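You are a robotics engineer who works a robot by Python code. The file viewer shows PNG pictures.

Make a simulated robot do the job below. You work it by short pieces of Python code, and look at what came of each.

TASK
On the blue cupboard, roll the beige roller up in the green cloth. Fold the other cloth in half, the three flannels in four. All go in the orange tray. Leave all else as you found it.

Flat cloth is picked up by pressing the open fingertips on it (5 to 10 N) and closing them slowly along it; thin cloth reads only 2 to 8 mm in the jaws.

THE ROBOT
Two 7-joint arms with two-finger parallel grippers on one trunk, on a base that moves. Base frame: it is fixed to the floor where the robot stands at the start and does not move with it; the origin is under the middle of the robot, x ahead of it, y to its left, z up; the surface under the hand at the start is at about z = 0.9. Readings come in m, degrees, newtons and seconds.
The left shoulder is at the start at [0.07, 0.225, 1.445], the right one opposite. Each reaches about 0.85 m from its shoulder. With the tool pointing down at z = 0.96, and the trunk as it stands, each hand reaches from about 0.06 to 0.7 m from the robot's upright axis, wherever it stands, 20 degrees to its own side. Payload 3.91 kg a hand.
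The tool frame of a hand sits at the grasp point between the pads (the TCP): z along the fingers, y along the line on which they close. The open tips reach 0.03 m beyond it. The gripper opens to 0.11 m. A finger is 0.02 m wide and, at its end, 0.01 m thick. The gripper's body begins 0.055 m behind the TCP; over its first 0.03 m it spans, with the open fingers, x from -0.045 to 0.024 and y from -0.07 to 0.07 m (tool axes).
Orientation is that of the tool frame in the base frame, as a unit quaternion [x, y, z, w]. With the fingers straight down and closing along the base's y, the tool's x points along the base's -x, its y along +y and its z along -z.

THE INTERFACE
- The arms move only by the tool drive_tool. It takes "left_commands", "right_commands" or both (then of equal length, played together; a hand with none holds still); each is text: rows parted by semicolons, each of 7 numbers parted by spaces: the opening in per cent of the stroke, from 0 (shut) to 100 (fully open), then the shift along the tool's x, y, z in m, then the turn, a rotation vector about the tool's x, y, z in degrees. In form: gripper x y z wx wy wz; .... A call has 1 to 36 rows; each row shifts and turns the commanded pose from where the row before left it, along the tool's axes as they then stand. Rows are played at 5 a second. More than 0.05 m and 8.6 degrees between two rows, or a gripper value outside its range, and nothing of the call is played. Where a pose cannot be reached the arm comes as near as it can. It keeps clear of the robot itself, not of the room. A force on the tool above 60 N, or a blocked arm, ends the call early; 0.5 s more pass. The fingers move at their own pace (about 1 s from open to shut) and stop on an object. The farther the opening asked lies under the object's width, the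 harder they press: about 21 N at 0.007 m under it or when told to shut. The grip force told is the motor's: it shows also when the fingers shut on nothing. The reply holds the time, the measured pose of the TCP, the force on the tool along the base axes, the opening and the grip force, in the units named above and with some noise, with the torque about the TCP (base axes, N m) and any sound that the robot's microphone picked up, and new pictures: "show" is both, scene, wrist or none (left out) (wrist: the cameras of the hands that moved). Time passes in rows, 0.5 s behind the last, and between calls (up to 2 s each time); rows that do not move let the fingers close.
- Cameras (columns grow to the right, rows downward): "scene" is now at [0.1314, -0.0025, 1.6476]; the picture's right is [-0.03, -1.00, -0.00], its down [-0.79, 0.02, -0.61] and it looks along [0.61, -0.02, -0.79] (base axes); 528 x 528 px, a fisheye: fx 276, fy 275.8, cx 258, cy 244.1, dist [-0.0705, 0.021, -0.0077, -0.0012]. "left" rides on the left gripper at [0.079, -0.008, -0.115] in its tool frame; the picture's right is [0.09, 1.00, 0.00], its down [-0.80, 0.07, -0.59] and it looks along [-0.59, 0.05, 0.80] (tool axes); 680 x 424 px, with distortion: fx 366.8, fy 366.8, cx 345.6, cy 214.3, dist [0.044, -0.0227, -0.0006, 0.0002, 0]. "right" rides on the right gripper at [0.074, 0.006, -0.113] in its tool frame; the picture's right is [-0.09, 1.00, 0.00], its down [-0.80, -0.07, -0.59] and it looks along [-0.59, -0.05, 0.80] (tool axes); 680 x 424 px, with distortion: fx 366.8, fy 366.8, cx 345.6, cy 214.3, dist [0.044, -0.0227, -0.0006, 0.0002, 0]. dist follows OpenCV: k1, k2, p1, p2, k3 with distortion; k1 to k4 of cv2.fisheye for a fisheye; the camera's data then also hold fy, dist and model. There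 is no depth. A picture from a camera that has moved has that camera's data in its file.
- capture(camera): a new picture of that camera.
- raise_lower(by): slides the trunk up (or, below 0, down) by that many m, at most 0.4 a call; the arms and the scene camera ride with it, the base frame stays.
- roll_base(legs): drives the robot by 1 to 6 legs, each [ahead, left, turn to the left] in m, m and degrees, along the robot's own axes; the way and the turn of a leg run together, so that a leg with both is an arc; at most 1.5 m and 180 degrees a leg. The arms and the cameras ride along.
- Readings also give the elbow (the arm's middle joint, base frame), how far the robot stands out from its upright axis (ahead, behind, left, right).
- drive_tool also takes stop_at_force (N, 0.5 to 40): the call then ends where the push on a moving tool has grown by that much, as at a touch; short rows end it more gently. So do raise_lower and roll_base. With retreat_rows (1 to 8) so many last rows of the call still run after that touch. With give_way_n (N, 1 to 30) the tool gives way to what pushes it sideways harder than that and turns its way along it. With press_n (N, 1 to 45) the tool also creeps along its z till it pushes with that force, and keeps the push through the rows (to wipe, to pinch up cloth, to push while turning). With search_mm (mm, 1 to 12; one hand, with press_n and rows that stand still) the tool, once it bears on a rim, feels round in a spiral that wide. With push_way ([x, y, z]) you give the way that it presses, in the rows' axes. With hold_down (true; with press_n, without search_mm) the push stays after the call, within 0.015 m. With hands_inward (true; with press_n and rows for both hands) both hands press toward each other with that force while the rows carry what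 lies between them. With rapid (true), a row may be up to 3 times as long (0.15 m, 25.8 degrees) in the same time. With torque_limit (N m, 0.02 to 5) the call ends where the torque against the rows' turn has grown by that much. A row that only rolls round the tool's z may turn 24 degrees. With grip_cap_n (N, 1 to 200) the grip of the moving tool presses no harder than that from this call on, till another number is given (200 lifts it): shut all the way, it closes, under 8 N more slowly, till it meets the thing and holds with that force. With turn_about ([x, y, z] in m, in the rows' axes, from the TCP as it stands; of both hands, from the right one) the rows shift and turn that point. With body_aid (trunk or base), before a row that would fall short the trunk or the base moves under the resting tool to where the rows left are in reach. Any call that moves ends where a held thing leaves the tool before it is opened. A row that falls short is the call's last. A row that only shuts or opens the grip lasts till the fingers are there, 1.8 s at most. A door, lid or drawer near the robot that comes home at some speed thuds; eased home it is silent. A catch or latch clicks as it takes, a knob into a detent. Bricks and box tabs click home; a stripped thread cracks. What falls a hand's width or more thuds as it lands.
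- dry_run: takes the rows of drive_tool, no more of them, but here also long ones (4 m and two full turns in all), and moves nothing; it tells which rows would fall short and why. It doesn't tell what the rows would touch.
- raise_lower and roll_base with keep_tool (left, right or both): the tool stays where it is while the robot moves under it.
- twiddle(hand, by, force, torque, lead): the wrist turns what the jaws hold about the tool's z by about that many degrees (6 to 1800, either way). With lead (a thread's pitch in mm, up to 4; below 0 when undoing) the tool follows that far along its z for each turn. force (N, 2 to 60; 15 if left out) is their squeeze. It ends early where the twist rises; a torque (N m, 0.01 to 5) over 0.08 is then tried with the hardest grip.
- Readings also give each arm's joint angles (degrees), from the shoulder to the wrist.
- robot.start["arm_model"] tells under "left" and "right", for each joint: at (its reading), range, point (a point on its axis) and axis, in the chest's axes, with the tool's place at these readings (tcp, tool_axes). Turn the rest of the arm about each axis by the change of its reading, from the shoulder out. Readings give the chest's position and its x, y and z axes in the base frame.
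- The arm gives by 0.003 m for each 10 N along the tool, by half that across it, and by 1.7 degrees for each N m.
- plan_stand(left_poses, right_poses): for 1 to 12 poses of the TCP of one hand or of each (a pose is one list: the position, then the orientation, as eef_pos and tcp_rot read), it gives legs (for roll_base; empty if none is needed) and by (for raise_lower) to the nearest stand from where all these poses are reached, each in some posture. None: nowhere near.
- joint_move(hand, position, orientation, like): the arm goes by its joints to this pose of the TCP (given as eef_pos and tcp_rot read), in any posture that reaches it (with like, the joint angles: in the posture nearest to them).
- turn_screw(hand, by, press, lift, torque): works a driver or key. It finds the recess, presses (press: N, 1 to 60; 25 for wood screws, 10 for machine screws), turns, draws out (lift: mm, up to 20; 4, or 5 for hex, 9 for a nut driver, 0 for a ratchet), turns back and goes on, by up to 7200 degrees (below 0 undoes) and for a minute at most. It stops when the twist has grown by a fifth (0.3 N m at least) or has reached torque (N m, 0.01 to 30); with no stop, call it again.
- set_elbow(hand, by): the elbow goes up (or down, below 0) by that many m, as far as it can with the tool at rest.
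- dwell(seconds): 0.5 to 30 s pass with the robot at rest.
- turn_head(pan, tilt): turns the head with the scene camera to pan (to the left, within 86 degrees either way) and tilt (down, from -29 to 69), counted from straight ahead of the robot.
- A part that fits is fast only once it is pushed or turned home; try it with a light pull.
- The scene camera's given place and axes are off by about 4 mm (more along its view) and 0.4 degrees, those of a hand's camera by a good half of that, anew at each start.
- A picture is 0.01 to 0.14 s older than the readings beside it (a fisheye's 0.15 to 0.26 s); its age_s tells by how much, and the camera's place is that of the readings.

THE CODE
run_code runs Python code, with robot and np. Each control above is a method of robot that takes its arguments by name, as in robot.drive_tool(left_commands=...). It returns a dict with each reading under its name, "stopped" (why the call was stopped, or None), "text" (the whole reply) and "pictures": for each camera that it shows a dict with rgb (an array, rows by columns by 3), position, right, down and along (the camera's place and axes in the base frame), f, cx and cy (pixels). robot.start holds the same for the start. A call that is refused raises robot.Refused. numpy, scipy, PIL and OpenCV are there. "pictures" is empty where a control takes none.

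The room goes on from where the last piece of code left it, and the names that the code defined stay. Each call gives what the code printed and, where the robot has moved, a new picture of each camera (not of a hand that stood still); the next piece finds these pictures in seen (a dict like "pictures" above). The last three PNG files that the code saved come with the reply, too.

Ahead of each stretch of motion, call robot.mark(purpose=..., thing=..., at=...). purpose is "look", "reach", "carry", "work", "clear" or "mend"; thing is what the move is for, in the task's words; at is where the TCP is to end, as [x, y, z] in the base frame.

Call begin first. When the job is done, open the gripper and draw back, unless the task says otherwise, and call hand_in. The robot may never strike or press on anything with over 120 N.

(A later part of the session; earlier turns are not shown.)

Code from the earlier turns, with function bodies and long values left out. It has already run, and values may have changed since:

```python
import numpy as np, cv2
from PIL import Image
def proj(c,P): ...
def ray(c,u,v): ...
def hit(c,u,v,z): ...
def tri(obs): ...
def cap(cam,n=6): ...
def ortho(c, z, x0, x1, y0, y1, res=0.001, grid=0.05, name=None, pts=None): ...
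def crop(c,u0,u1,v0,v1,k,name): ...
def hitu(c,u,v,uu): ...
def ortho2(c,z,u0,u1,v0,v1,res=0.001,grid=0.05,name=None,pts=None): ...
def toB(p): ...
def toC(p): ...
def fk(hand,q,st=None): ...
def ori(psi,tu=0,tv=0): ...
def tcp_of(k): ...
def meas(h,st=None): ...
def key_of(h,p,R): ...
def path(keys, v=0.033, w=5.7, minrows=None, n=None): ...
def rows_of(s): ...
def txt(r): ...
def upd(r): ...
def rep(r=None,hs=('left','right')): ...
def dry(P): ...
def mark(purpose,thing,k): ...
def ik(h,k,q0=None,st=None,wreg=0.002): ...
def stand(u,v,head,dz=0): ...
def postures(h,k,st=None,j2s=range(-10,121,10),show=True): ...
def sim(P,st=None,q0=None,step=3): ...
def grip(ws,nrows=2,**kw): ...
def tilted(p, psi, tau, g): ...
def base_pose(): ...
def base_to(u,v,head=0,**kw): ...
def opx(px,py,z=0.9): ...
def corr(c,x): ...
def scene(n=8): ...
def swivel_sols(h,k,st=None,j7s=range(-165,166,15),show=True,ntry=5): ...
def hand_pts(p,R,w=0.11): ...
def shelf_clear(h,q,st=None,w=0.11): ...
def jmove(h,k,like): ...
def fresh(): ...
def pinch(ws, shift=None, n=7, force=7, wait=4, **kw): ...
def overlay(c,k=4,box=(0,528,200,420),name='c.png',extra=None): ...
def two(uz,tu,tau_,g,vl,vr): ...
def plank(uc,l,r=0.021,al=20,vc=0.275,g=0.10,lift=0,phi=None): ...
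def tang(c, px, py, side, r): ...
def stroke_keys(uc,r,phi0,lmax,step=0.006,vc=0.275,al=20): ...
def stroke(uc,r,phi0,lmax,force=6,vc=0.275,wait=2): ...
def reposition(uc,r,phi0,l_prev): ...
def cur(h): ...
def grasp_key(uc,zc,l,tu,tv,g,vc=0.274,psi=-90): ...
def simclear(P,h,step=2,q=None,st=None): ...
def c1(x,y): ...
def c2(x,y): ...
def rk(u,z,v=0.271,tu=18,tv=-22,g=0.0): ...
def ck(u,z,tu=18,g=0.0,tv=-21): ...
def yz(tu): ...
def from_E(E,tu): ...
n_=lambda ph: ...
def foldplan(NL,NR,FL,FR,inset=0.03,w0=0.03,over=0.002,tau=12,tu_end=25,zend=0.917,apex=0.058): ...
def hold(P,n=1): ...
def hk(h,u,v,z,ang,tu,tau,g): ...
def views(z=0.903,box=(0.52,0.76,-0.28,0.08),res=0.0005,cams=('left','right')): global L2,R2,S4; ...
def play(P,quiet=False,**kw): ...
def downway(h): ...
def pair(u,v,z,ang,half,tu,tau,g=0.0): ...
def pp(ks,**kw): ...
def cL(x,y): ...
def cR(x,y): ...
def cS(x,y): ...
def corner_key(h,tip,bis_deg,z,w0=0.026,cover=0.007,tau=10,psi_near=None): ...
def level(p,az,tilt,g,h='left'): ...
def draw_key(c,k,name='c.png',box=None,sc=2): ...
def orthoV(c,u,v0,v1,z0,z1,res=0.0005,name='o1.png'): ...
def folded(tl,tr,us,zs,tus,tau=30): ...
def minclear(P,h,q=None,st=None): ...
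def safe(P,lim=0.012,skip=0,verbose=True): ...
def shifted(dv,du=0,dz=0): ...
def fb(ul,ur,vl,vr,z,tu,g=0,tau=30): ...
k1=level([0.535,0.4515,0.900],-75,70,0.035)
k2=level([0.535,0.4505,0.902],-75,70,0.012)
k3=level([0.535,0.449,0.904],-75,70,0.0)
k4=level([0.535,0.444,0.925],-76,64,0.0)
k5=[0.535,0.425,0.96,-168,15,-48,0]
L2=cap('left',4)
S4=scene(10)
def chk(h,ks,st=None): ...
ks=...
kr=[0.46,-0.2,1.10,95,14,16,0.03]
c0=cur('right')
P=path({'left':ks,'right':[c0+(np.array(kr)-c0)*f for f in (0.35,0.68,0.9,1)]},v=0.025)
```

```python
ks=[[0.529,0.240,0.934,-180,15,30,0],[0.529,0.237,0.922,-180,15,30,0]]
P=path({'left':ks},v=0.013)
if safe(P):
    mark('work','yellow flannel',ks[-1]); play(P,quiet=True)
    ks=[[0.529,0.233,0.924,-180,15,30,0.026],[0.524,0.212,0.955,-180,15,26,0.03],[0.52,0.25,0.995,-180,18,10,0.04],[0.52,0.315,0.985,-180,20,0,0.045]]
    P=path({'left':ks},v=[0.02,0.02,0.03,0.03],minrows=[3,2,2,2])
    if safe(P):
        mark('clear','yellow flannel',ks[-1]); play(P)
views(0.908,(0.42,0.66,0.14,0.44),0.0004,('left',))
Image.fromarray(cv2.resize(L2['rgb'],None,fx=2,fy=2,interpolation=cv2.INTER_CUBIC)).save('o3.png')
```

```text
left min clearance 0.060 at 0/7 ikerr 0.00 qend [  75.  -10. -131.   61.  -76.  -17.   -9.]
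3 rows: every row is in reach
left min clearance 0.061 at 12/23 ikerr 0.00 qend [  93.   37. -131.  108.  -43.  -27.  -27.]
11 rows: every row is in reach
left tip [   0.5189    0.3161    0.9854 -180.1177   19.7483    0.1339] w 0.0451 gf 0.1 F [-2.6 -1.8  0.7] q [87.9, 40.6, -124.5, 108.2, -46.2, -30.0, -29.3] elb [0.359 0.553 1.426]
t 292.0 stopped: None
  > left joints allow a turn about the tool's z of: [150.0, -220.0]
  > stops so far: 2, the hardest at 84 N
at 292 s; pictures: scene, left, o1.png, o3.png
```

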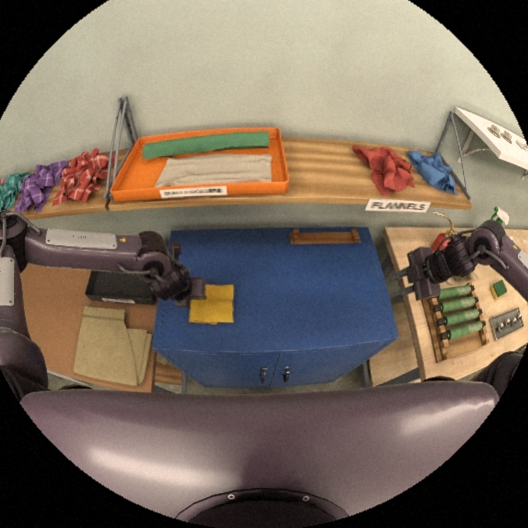

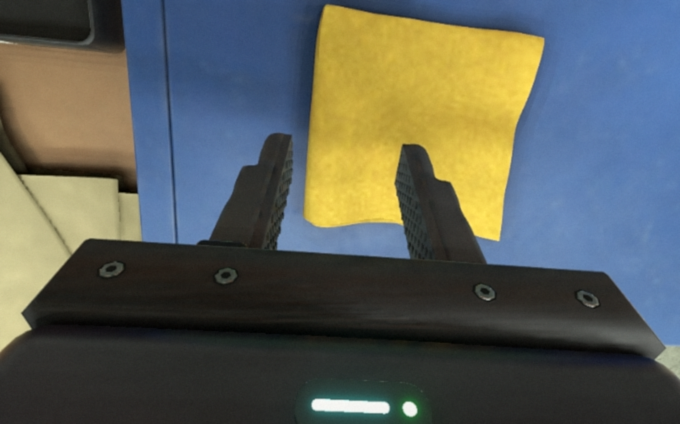

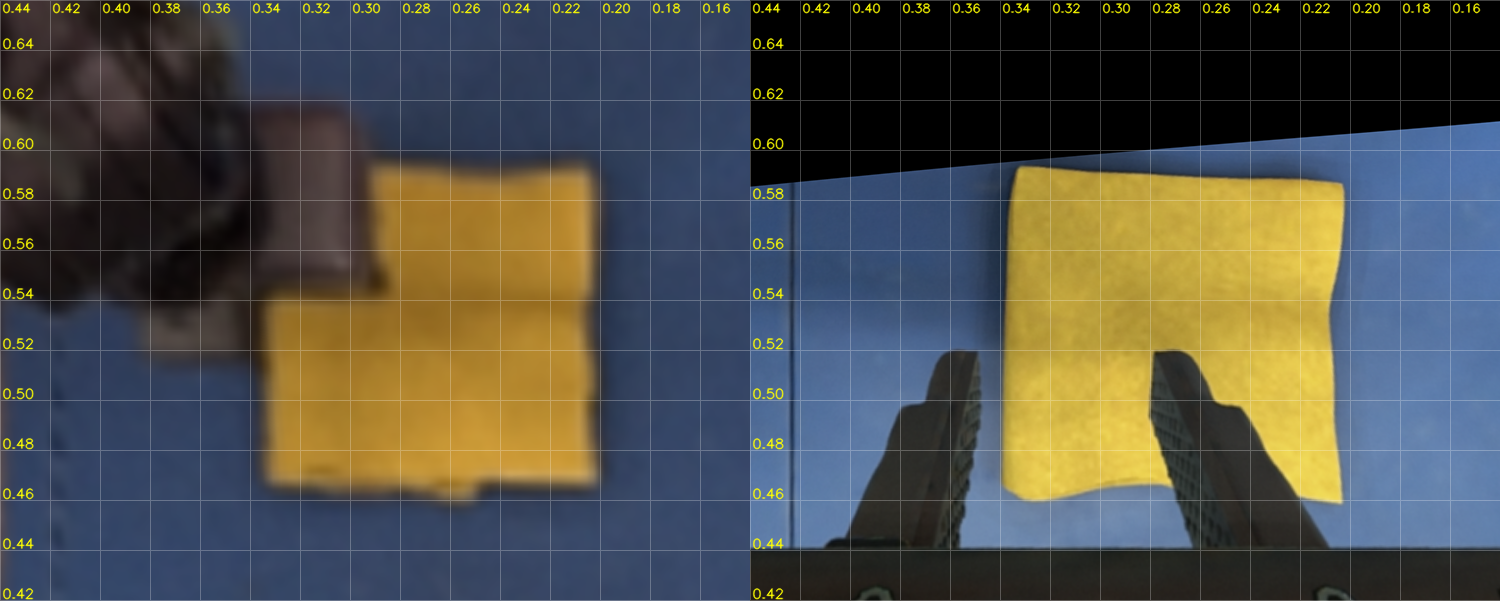

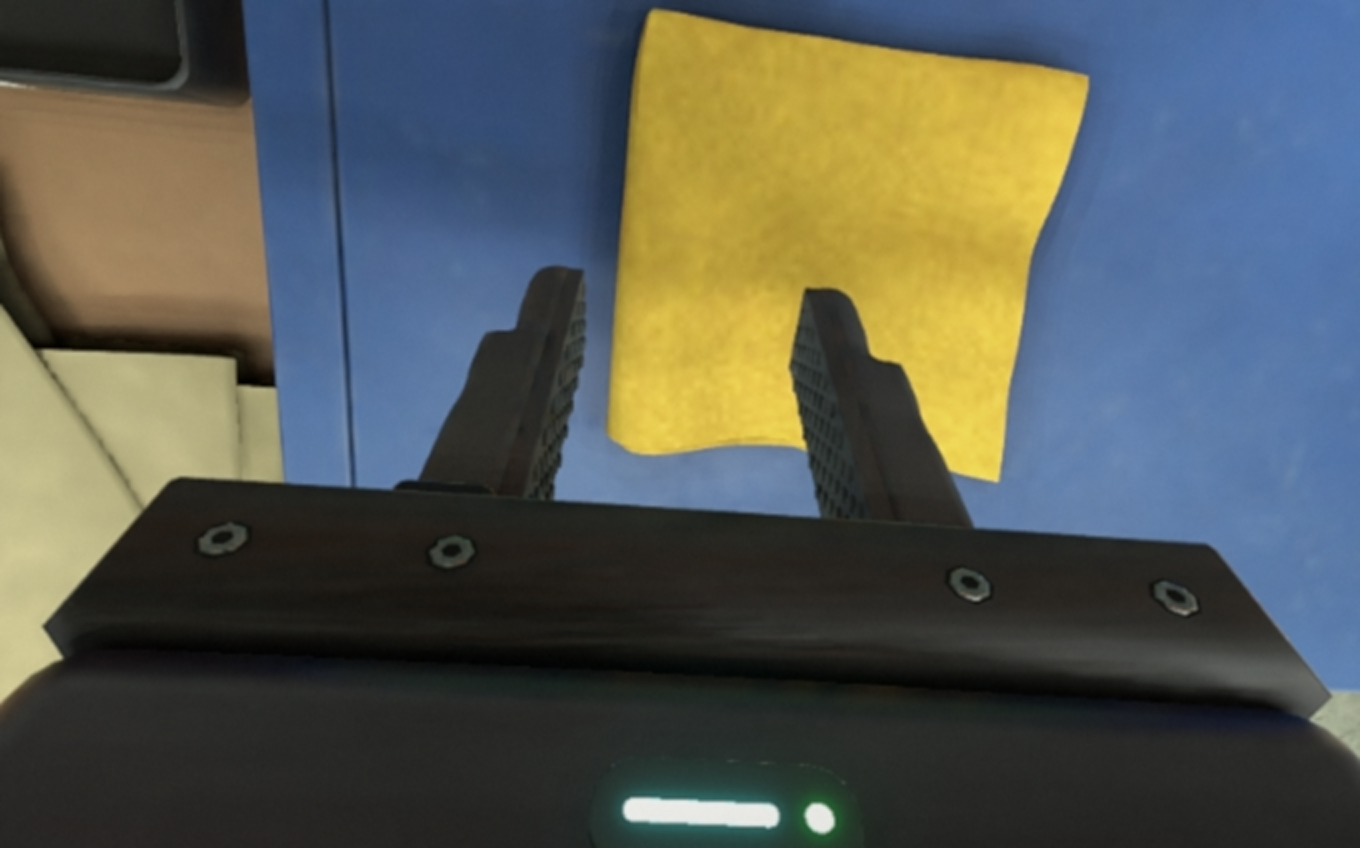

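```python
for tu in (20,28,35):
    print('tu',tu)
    chk('left',[[0.528,0.321,0.91,-180,tu,-6,0.04],[0.50,0.29,1.03,-180,tu,-3,0],[0.47,0.29,1.2,-180,tu,0,0],[0.48,0.29,1.38,-180,tu,0,0],[0.56,0.29,1.455,-180,tu,0,0],[0.678,0.29,1.43,-180,tu,0,0],[0.678,0.385,1.328,-180,tu,-15,0],[0.678,0.418,1.297,-180,tu,-20,0]])
    print('   right spot'); chk('left',[[0.678,0.075,1.43,-180,tu,0,0],[0.678,0.195,1.30,-180,tu,-25,0]])
Image.fromarray(ortho2(S4,1.28,0.58,0.86,0.03,0.49,0.0004,0.02)).save('o1.png')
```

```text
tu 20
[   0.528    0.321    0.91  -180.      20.      -6.       0.04 ] [  79.   39. -129.   96.  -26.  -25.  -42.] 0.0 clr 0.097 [[0.36, 0.55, 1.39], [0.45, 0.37, 1.18]]
[   0.5     0.29    1.03 -180.     20.     -3.      0.  ] [  94.   41. -123.  116.  -50.  -28.  -23.] 0.0 clr 0.059 [[0.36, 0.56, 1.45], [0.43, 0.32, 1.31]]
[   0.47    0.29    1.2  -180.     20.      0.      0.  ] [ 117.   44. -111.  133.  -75.   -7.   -3.] 0.0 clr 0.118 [[0.33, 0.56, 1.54], [0.38, 0.29, 1.48]]
[   0.48    0.29    1.38 -180.     20.      0.      0.  ] [ 142.   42. -104.  123.  -84.   24.  -11.] 0.0 clr 0.158 [[0.27, 0.56, 1.63], [0.35, 0.28, 1.64]]
[   0.56     0.29     1.455 -180.      20.       0.       0.   ] [ 147.   30. -113.   97.  -84.   31.  -29.] 0.0 clr 0.193 [[0.27, 0.51, 1.67], [0.43, 0.27, 1.71]]
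[   0.678    0.29     1.43  -180.      20.       0.       0.   ] [ 137.   16. -123.   69.  -76.   33.  -41.] 0.0 clr 0.164 [[0.33, 0.44, 1.65], [0.55, 0.26, 1.69]]
[   0.678    0.385    1.328 -180.      20.     -15.       0.   ] [ 129.   44. -124.   84.  -61.   27.  -45.] 0.0 clr 0.059 [[0.3, 0.57, 1.58], [0.56, 0.43, 1.59]]
[   0.678    0.418    1.297 -180.      20.     -20.       0.   ] [ 126.   50. -126.   83.  -56.   29.  -50.] 0.0 clr 0.027 [[0.29, 0.59, 1.56], [0.56, 0.49, 1.55]]
   right spot
[   0.678    0.075    1.43  -180.      20.       0.       0.   ] [ 137.  -22. -141.   45.  -58.   60.  -17.] 0.01 clr 0.164 [[0.32, 0.25, 1.64], [0.53, 0.06, 1.65]]
[   0.678    0.195    1.3   -180.      20.     -25.       0.   ] [ 130.   24. -134.   89.  -30.   27.  -12.] 0.0 clr 0.03 [[0.34, 0.48, 1.62], [0.55, 0.3, 1.54]]
tu 28
[   0.528    0.321    0.91  -180.      28.      -6.       0.04 ] [  79.   40. -135.   99.  -15.  -34.  -45.] 0.0 clr 0.131 [[0.35, 0.55, 1.39], [0.42, 0.38, 1.17]]
[   0.5     0.29    1.03 -180.     28.     -3.      0.  ] [  93.   42. -127.  120.  -44.  -40.  -24.] 0.0 clr 0.082 [[0.35, 0.56, 1.45], [0.41, 0.32, 1.29]]
[   0.47    0.29    1.2  -180.     28.      0.      0.  ] [ 119.   43. -114.  138.  -73.  -17.    2.] 0.0 clr 0.119 [[0.33, 0.56, 1.55], [0.35, 0.29, 1.47]]
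[   0.48    0.29    1.38 -180.     28.      0.      0.  ] [ 142.   45. -101.  130.  -84.   17.   -6.] 0.0 clr 0.16 [[0.26, 0.57, 1.62], [0.32, 0.29, 1.63]]
[   0.56     0.29     1.455 -180.      28.       0.       0.   ] [ 145.   36. -107.  105.  -84.   21.  -23.] 0.0 clr 0.192 [[0.27, 0.53, 1.65], [0.4, 0.28, 1.7]]
[   0.678    0.29     1.43  -180.      28.       0.       0.   ] [ 136.   24. -115.   80.  -75.   19.  -35.] 0.0 clr 0.162 [[0.32, 0.48, 1.64], [0.52, 0.28, 1.68]]
[   0.678    0.385    1.328 -180.      28.     -15.       0.   ] [ 127.   51. -119.   93.  -58.   15.  -44.] 0.0 clr 0.058 [[0.29, 0.59, 1.56], [0.53, 0.44, 1.57]]
[   0.678    0.418    1.297 -180.      28.     -20.       0.   ] [ 124.   58. -121.   92.  -53.   18.  -50.] 0.0 clr 0.026 [[0.27, 0.62, 1.54], [0.53, 0.5, 1.54]]
   right spot
[   0.678    0.075    1.43  -180.      28.       0.       0.   ] [ 127.  -13. -107.   45.  -83.   20.  -32.] 0.0 clr 0.162 [[0.35, 0.28, 1.62], [0.52, 0.06, 1.68]]
[   0.678    0.195    1.3   -180.      28.     -25.       0.   ] [ 111.   37. -103.   93.  -52.    5.  -28.] 0.0 clr 0.028 [[0.36, 0.53, 1.53], [0.54, 0.31, 1.53]]
tu 35
[   0.528    0.321    0.91  -180.      35.      -6.       0.04 ] [  79.   38. -142.  100.   -2.  -41.  -48.] 0.0 clr 0.158 [[0.36, 0.54, 1.39], [0.4, 0.39, 1.15]]
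[   0.5     0.29    1.03 -180.     35.     -3.      0.  ] [  91.   44. -130.  122.  -35.  -50.  -30.] 0.0 clr 0.098 [[0.35, 0.57, 1.44], [0.39, 0.33, 1.28]]
[   0.47    0.29    1.2  -180.     35.      0.      0.  ] [ 120.   40. -118.  142.  -72.  -27.    8.] 0.0 clr 0.12 [[0.33, 0.55, 1.56], [0.33, 0.29, 1.45]]
[   0.48    0.29    1.38 -180.     35.      0.      0.  ] [142.  46. -99. 136. -84.  10.  -1.] 0.0 clr 0.161 [[0.26, 0.57, 1.62], [0.3, 0.29, 1.61]]
[   0.56     0.29     1.455 -180.      35.       0.       0.   ] [ 143.   39. -103.  112.  -84.   13.  -19.] 0.0 clr 0.191 [[0.27, 0.54, 1.64], [0.38, 0.28, 1.69]]
[   0.678    0.29     1.43  -180.      35.       0.       0.   ] [ 134.   30. -111.   88.  -74.    8.  -32.] 0.0 clr 0.161 [[0.32, 0.5, 1.63], [0.5, 0.28, 1.67]]
[   0.678    0.385    1.328 -180.      35.     -15.       0.   ] [ 125.   57. -116.   99.  -55.    6.  -44.] 0.0 clr 0.057 [[0.27, 0.61, 1.54], [0.51, 0.45, 1.56]]
[   0.678    0.418    1.297 -180.      35.     -20.       0.   ] [ 122.   64. -118.   98.  -49.   10.  -51.] 0.0 clr 0.025 [[0.25, 0.63, 1.52], [0.51, 0.5, 1.52]]
   right spot
[   0.678    0.075    1.43  -180.      35.       0.       0.   ] [ 126.   -7. -101.   58.  -81.    7.  -25.] 0.0 clr 0.161 [[0.36, 0.32, 1.62], [0.5, 0.07, 1.67]]
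[   0.678    0.195    1.3   -180.      35.     -25.       0.   ] [ 109.   40. -102.  100.  -49.   -5.  -28.] 0.0 clr 0.027 [[0.35, 0.55, 1.52], [0.52, 0.32, 1.52]]
at 292 s; pictures: o1.png
```

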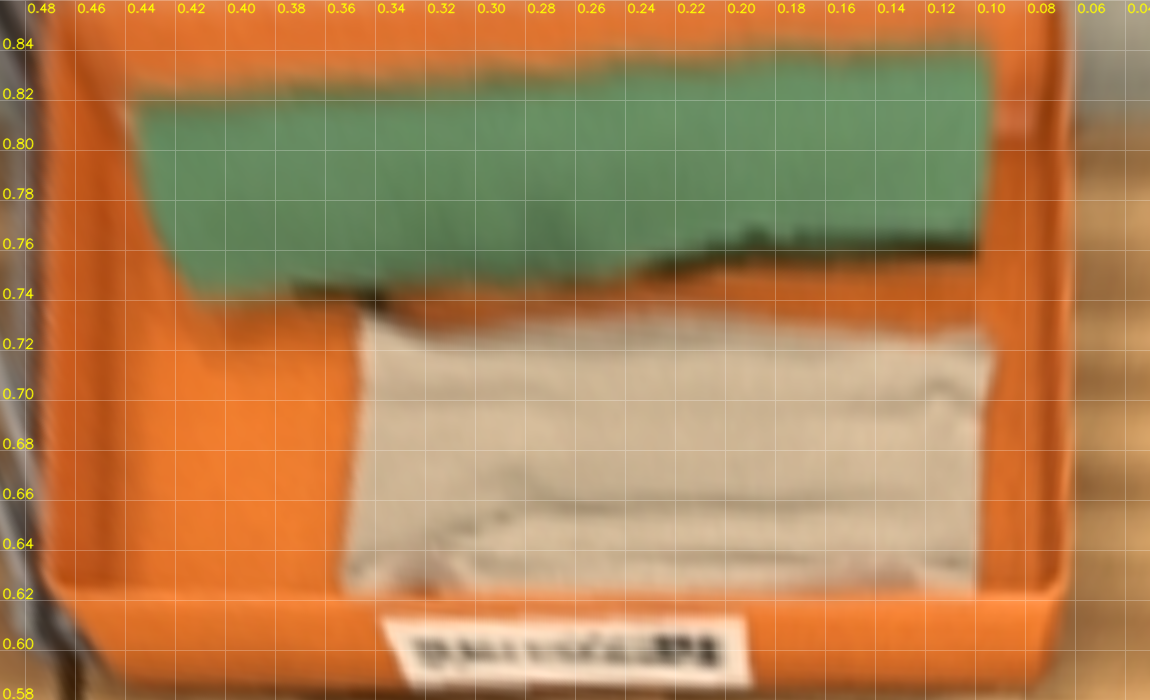

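```python
kP=[0.533,0.321,0.914,-180,26,-6,0.043]
P=path({'left':[[0.528,0.321,0.94,-180,25,-5,0.043],kP]},v=[0.025,0.014])
if safe(P):
    mark('reach','yellow flannel',kP); play(P)
    L2=cap('left',3); crop(L2,200,500,0,260,3,'o1.png')
```

```text
left min clearance 0.077 at 0/9 ikerr 0.00 qend [  78.   41. -131.   98.  -19.  -31.  -45.]
4 rows: every row is in reach
left tip [   0.5344    0.3209    0.9134 -179.5448   26.2708   -5.974 ] w 0.0432 gf 0.2 F [-0.7 -0.5 -0.5] q [74.8, 43.8, -125.8, 99.4, -20.2, -32.9, -48.7] elb [0.338 0.566 1.373]
t 293.6 stopped: None
  > left joints allow a turn about the tool's z of: [140.0, -350.0]
  > stops so far: 2, the hardest at 84 N
at 294 s; pictures: scene, left, o1.png
```

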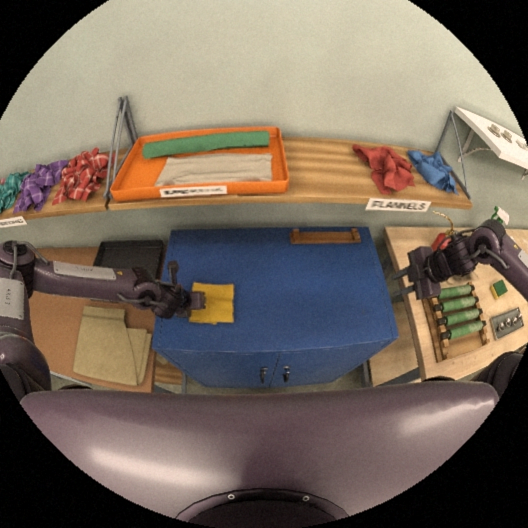

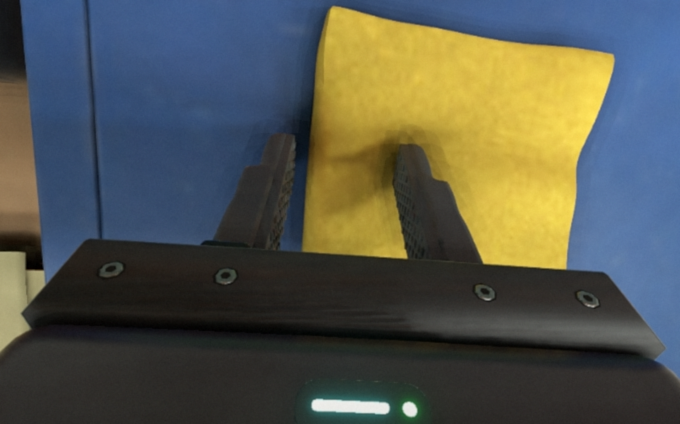

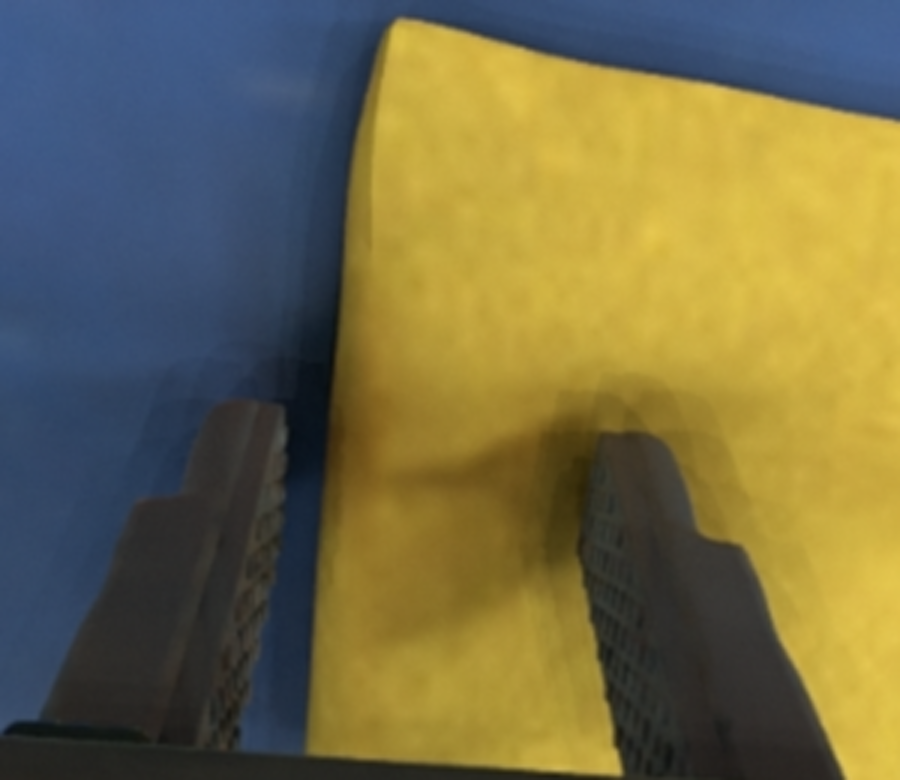

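```python
mark('work','yellow flannel',cur('left'))
r=pinch(['left'],shift={'left':[0,-0.017]},n=8,wait=3,force=7,push_way=downway('left'))
L2=cap('left',3); crop(L2,150,550,0,260,3,'o1.png')
if not r['stopped']:
    k=cur('left')
    ks=[[k[0],k[1]-0.004,0.928,-180,26,-6,0],[k[0],k[1]-0.02,0.96,-180,26,-6,0]]
    P=hold(path({'left':ks},v=[0.012,0.02]),1)
    if safe(P): mark('carry','yellow flannel',ks[-1]); play(P)
    L2=cap('left',3); crop(L2,150,550,0,260,3,'o2.png'); R2=cap('right',3)
    S4=scene(10); crop(S4,150,270,255,345,9,'o3.png');
```

```text
left tip [   0.5348    0.3036    0.9069 -179.5363   26.7265   -6.2344] w 0.0104 gf 19.6 F [-2.6  0.6  7.7] q [73.0, 40.9, -124.7, 97.7, -20.2, -34.2, -47.6] elb [0.344 0.554 1.364]
t 296.4 stopped: None
  > left joints allow a turn about the tool's z of: [140.0, -350.0]
  > stops so far: 2, the hardest at 84 N
left min clearance 0.094 at 10/11 ikerr 0.00 qend [  78.   42. -120.  104.  -32.  -35.  -41.]
5 rows: every row is in reach
left tip [   0.5344    0.283     0.961  -180.1484   25.5457   -5.8296] w 0.0095 gf 17.8 F [-1.6  0.9 -1.5] q [77.9, 42.2, -119.3, 105.3, -33.5, -35.8, -40.7] elb [0.348 0.559 1.386]
t 298.0 stopped: None
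  > left joints allow a turn about the tool's z of: [150.0, -360.0]
  > stops so far: 2, the hardest at 84 N
at 298 s; pictures: scene, left, o1.png, o2.png, o3.png
```

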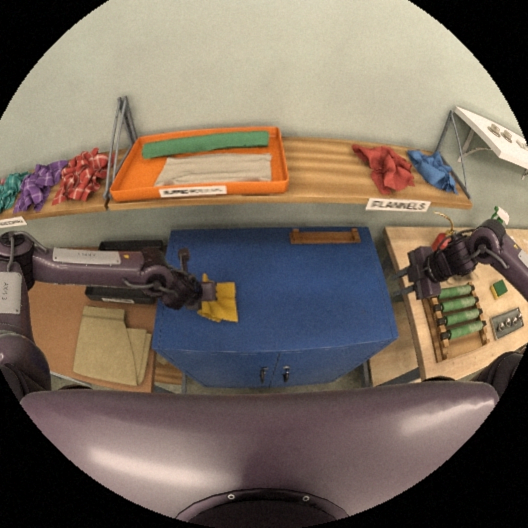

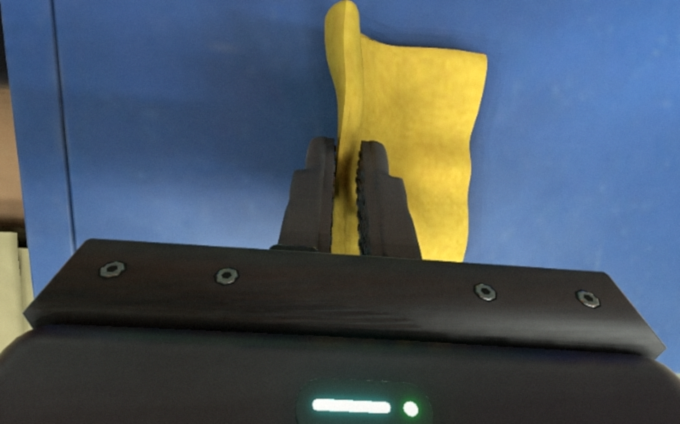

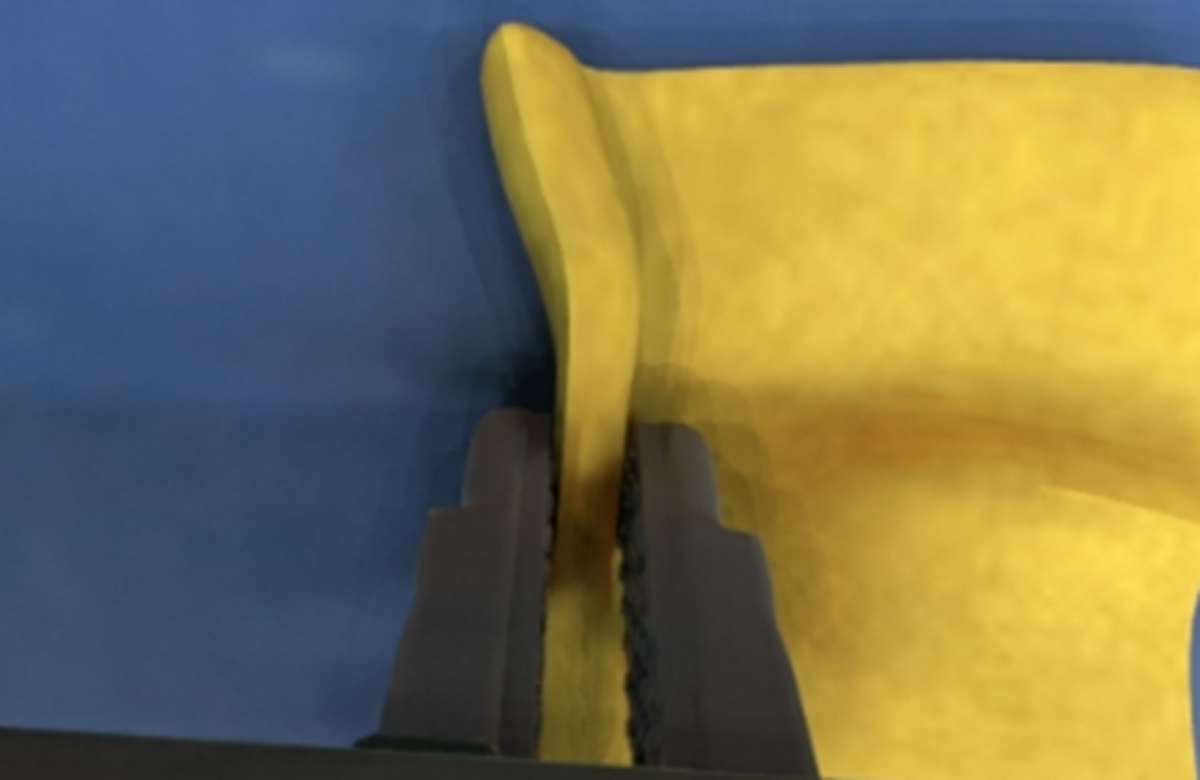

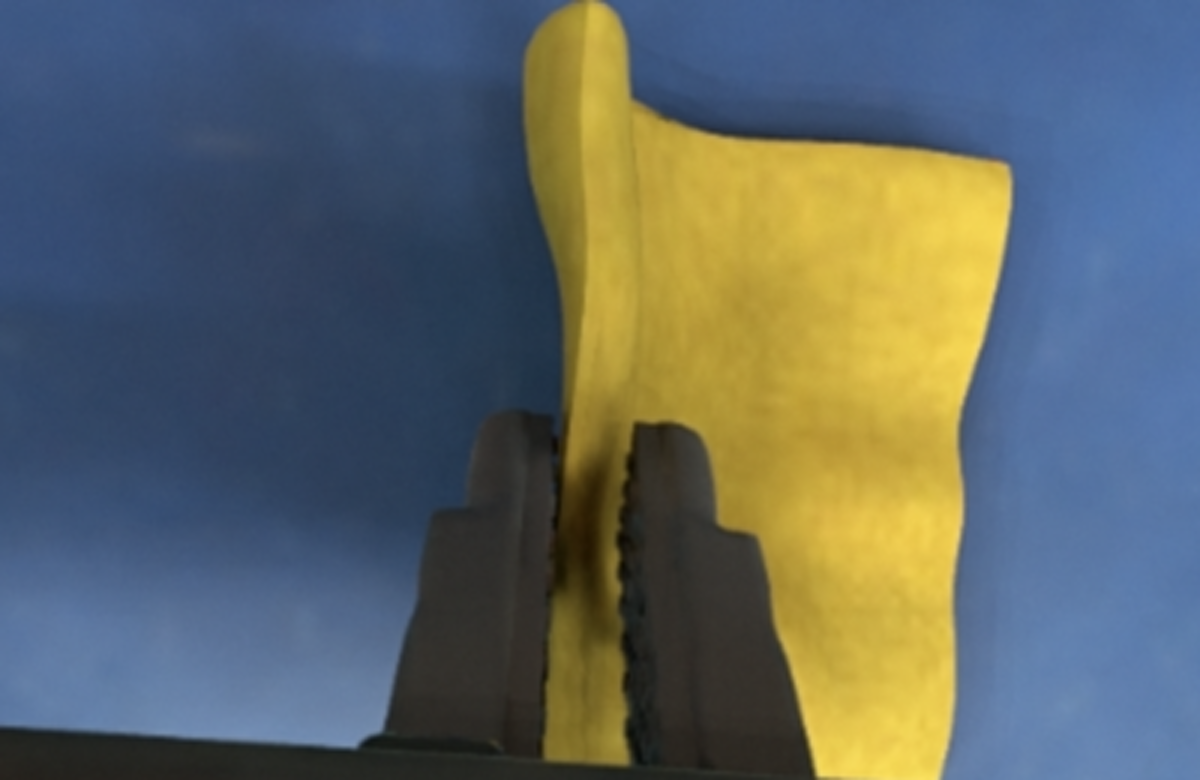

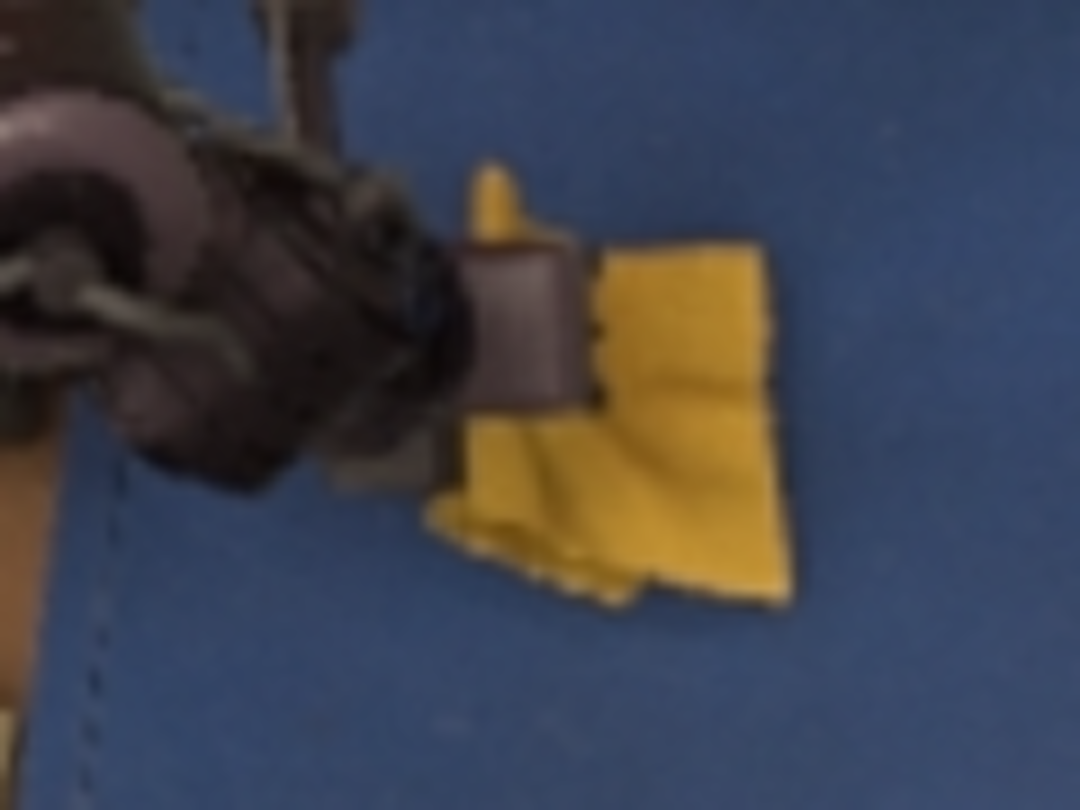

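```python
ks=[[0.52,0.265,1.02,-180,26,-5,0],[0.475,0.27,1.14,-180,26,-2,0],[0.465,0.28,1.30,-180,26,0,0],[0.50,0.29,1.43,-180,26,0,0],[0.57,0.29,1.45,-180,26,0,0]]
P=path({'left':ks},v=[0.022,0.032,0.035,0.035,0.03])
if safe(P): mark('carry','yellow flannel',ks[-1]); play(P)
L2=cap('left',3); crop(L2,150,550,0,260,3,'o2.png')
S4=scene(10); crop(S4,90,290,70,230,6,'o3.png');
```

```text
left min clearance 0.060 at 8/37 ikerr 0.00 qend [ 146.   34. -110.  101.  -82.   24.  -25.]
18 rows: every row is in reach
left tip [   0.5712    0.2886    1.4494 -180.2658   25.9722    0.1392] w 0.0095 gf 17.4 F [-2.4 -1.1 -0.9] q [151.6, 32.2, -116.7, 103.6, -76.8, 27.0, -22.8] elb [0.254 0.515 1.672]
t 302.7 stopped: None
  > left joints allow a turn about the tool's z of: [160.0, -190.0]
  > stops so far: 2, the hardest at 84 N
at 303 s; pictures: scene, left, o2.png, o3.png
```

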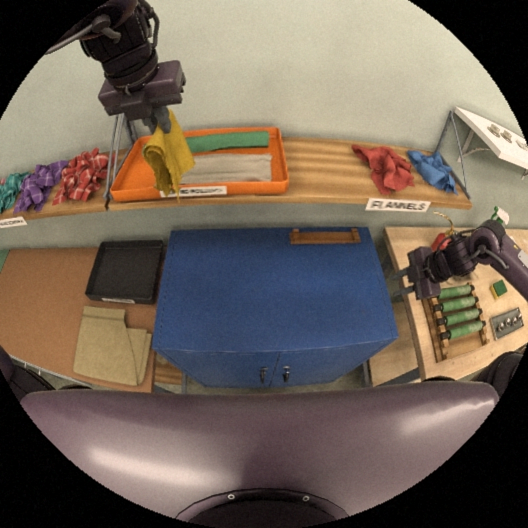

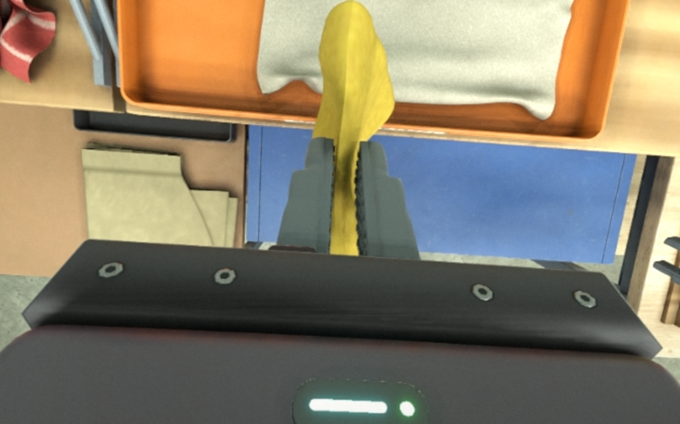

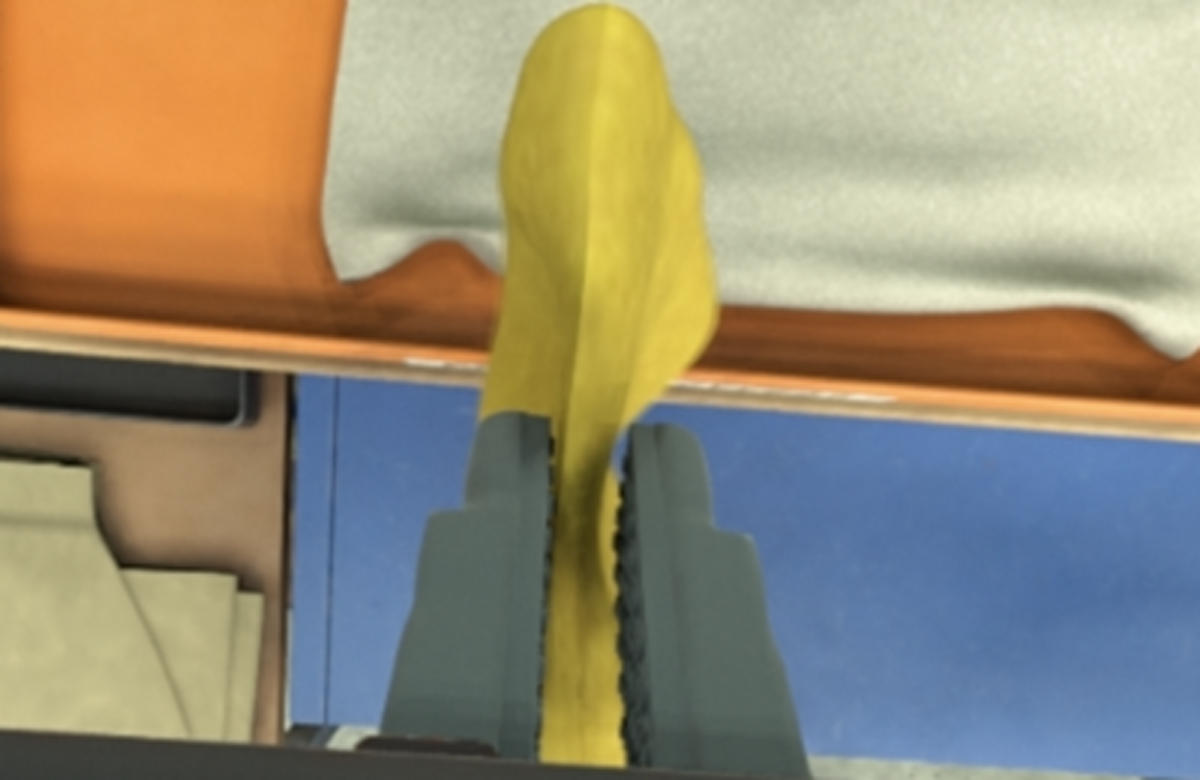

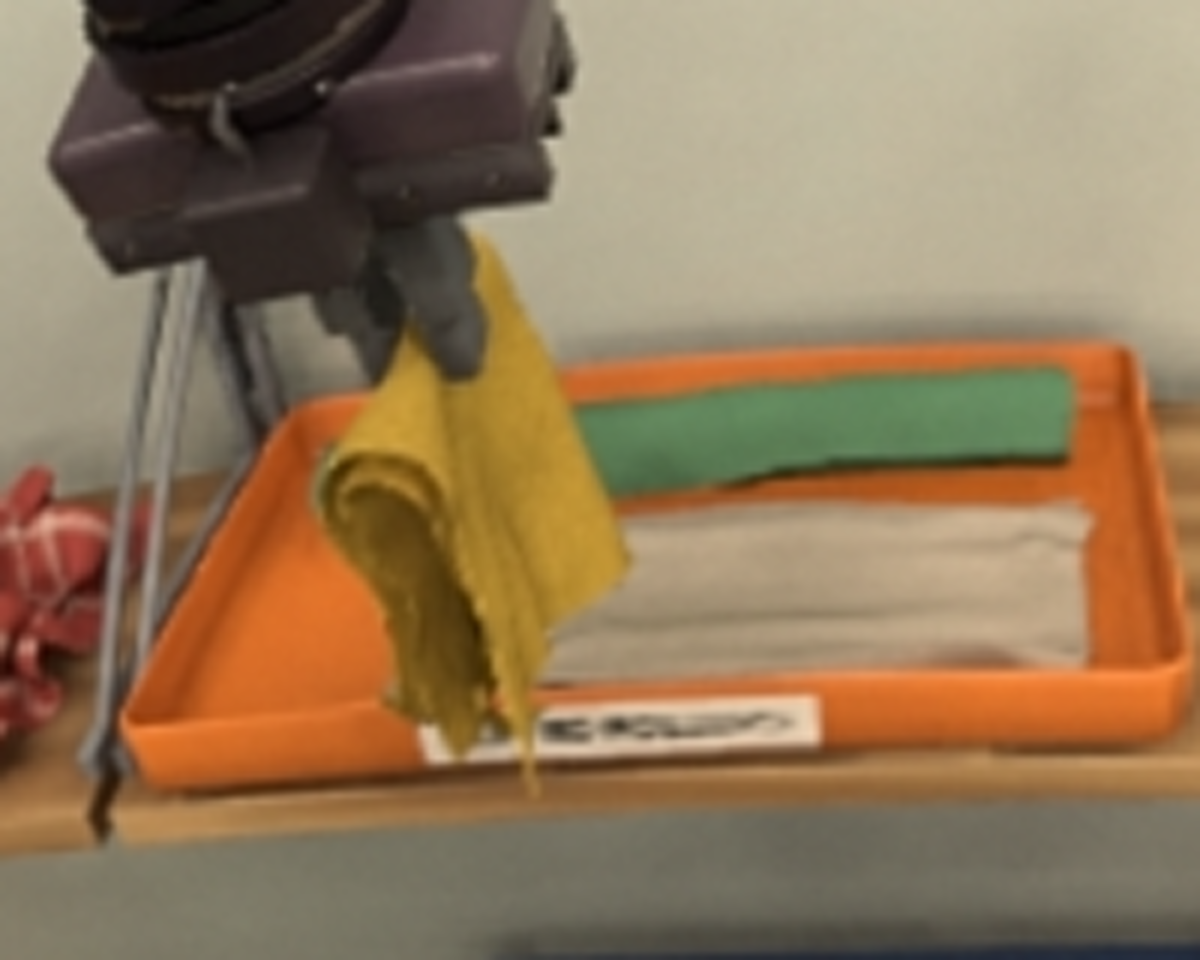

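```python
for n,(x,y),u in [('R near',(535,797),0.51),('L inner near',(460,755),0.51),('L outer near',(395,705),0.51),('top near',(380,455),0.51),('R far',(632,565),0.635),('top far',(480,232),0.635)]:
    print(n,[np.round(hitu(S4,90+x/6,70+y/6,uu),3).tolist() for uu in (u-0.01,u,u+0.01)])
L2=cap('left',6)
Image.fromarray(ortho2(L2,1.28,0.56,0.72,0.03,0.49,0.0004,0.02)).save('o1.png')
```

```text
R near [[0.46, 0.323, 1.343], [0.47, 0.328, 1.333], [0.479, 0.334, 1.324]]
L inner near [[0.458, 0.341, 1.36], [0.467, 0.347, 1.351], [0.477, 0.352, 1.342]]
L outer near [[0.456, 0.355, 1.379], [0.465, 0.361, 1.371], [0.475, 0.367, 1.363]]
top near [[0.458, 0.34, 1.457], [0.467, 0.345, 1.451], [0.477, 0.351, 1.445]]
R far [[0.585, 0.333, 1.329], [0.595, 0.337, 1.322], [0.604, 0.341, 1.315]]
top far [[0.581, 0.362, 1.459], [0.591, 0.367, 1.455], [0.6, 0.371, 1.451]]
at 303 s; pictures: o1.png
```

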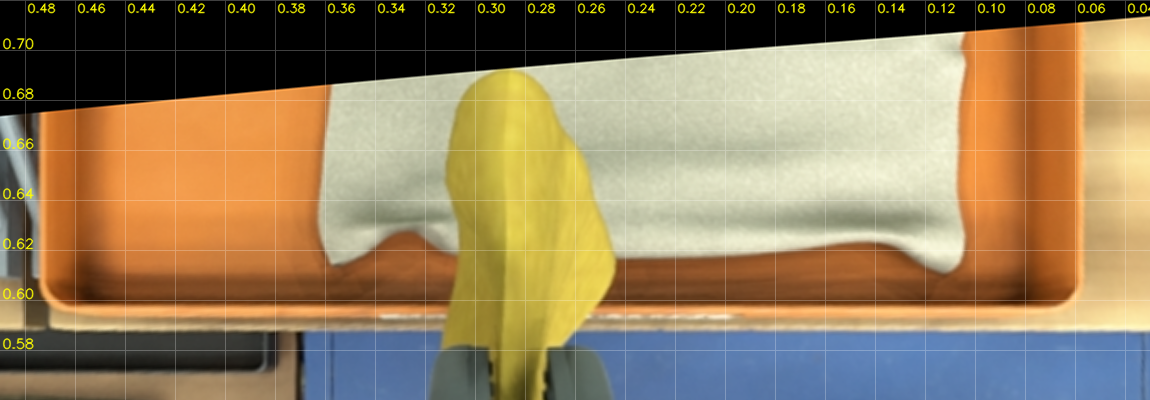

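```python
U0=0.684
ks=[[0.645,0.275,1.445,-180,26,0,0],[U0,0.258,1.408,-180,26,0,0],[U0,0.212,1.372,-180,26,0,0],[U0,0.158,1.335,-180,26,2,0],[U0,0.118,1.304,-180,26,4,0],[U0,0.110,1.296,-180,26,4,0]]
P=path({'left':ks},v=[0.028,0.022,0.02,0.02,0.016,0.01])
chk('left',ks)
if safe(P): mark('carry','yellow flannel',ks[-1]); play(P)
views(1.287,(0.58,0.80,0.03,0.33),0.0004,('left',))
crop(S4,170,310,100,210,8,'o3.png');
```

```text
[   0.645    0.275    1.445 -180.      26.       0.       0.   ] [ 144.   22. -121.   85.  -72.   27.  -30.] 0.0 clr 0.178 [[0.3, 0.47, 1.67], [0.49, 0.26, 1.69]]
[   0.684    0.258    1.408 -180.      26.       0.       0.   ] [ 137.   17. -123.   79.  -68.   25.  -30.] 0.0 clr 0.141 [[0.33, 0.44, 1.65], [0.53, 0.24, 1.65]]
[   0.684    0.212    1.372 -180.      26.       0.       0.   ] [ 133.   12. -121.   78.  -66.   22.  -24.] 0.0 clr 0.105 [[0.35, 0.41, 1.64], [0.53, 0.2, 1.62]]
[   0.684    0.158    1.335 -180.      26.       2.       0.   ] [ 129.    2. -121.   74.  -66.   20.  -19.] 0.0 clr 0.067 [[0.36, 0.36, 1.62], [0.54, 0.14, 1.59]]
[   0.684    0.118    1.304 -180.      26.       4.       0.   ] [ 125.   -6. -122.   67.  -66.   19.  -16.] 0.0 clr 0.036 [[0.37, 0.32, 1.61], [0.54, 0.09, 1.55]]
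[   0.684    0.11     1.296 -180.      26.       4.       0.   ] [ 124.   -7. -122.   66.  -66.   19.  -16.] 0.0 clr 0.028 [[0.37, 0.31, 1.6], [0.54, 0.08, 1.55]]
left min clearance 0.028 at 32/33 ikerr 0.00 qend [ 124.   -7. -122.   66.  -66.   19.  -16.]
16 rows: every row is in reach
left tip [   0.6833    0.1095    1.2967 -179.679    25.7326    3.8772] w 0.0049 gf 20.9 F [-1.3 -0.1  1.3] q [124.6, -6.6, -121.7, 67.9, -65.9, 18.9, -14.7] elb [0.372 0.319 1.604]
t 307.0 stopped: None
  > left joints allow a turn about the tool's z of: [90.0, -200.0]
  > stops so far: 2, the hardest at 84 N
at 307 s; pictures: scene, left, o1.png, o3.png
```

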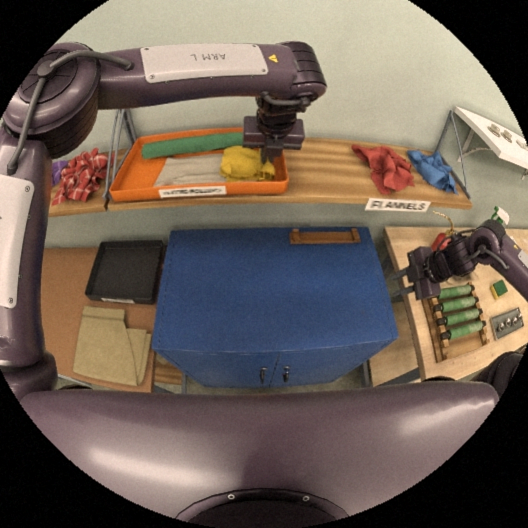

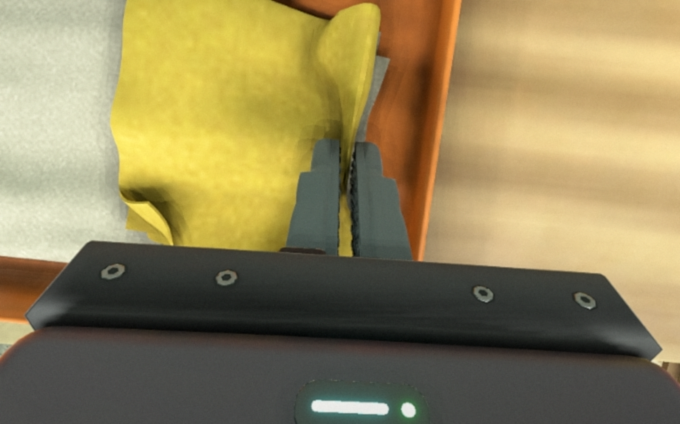

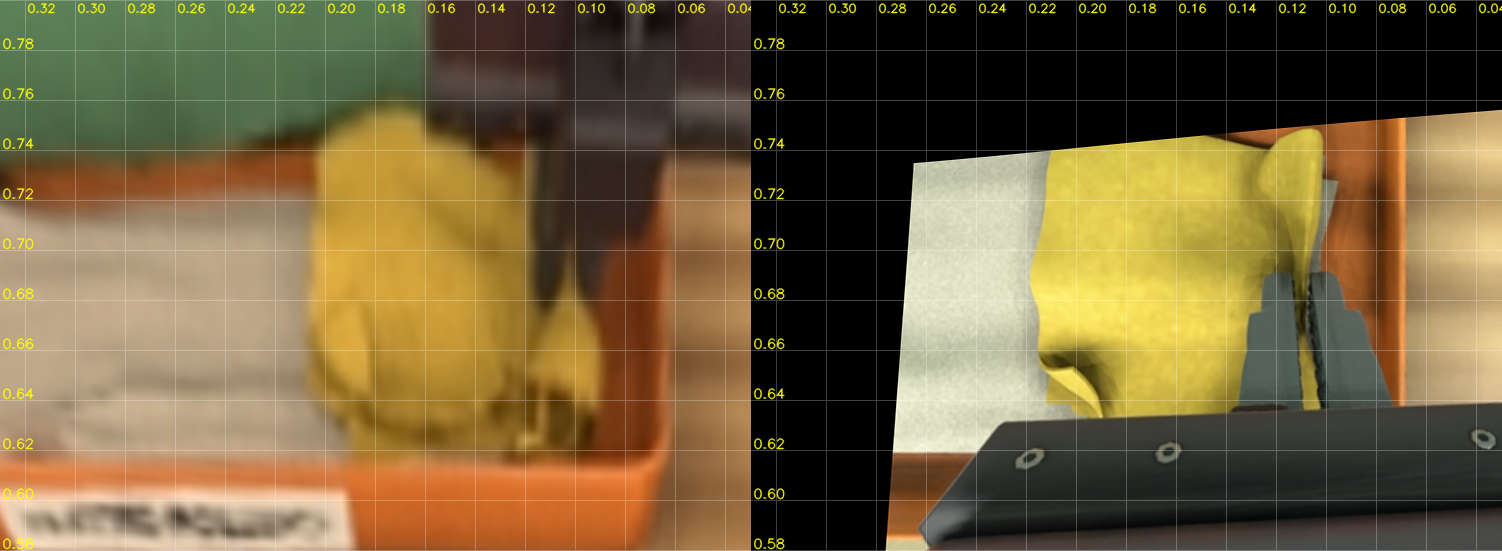

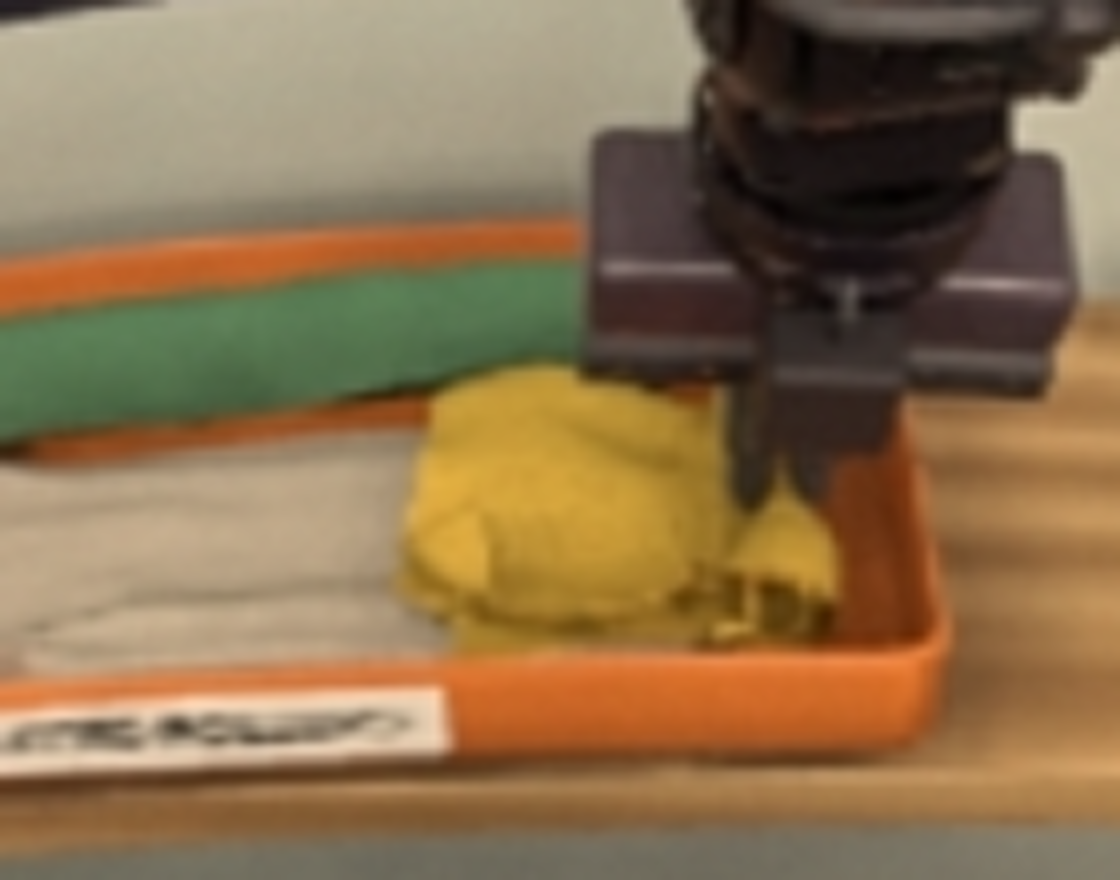

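```python
ks=[[U0,0.13,1.335,-180,26,2,0],[U0,0.19,1.405,-180,26,0,0],[U0,0.27,1.435,-180,26,0,0],[U0,0.345,1.425,-180,26,0,0]]
P=path({'left':ks},v=[0.018,0.025,0.028,0.022])
if safe(P): mark('mend','yellow flannel',ks[-1]); play(P)
S4=scene(10); crop(S4,110,300,80,220,7,'o3.png');
L2=cap('left',3); crop(L2,150,550,0,260,3,'o2.png');
```

```text
left min clearance 0.029 at 0/27 ikerr 0.00 qend [ 141.   27. -128.   80.  -68.   27.  -39.]
13 rows: every row is in reach
left tip [   0.6841    0.3451    1.4256 -180.031    26.1987    0.2919] w 0.0049 gf 21.2 F [-3.  -1.3 -2.2] q [142.4, 27.2, -127.7, 81.8, -68.4, 26.1, -38.3] elb [0.298 0.493 1.655]
t 310.1 stopped: None
  > left joints allow a turn about the tool's z of: [140.0, -210.0]
  > stops so far: 2, the hardest at 84 N
at 312 s; pictures: scene, left, o3.png, o2.png
```

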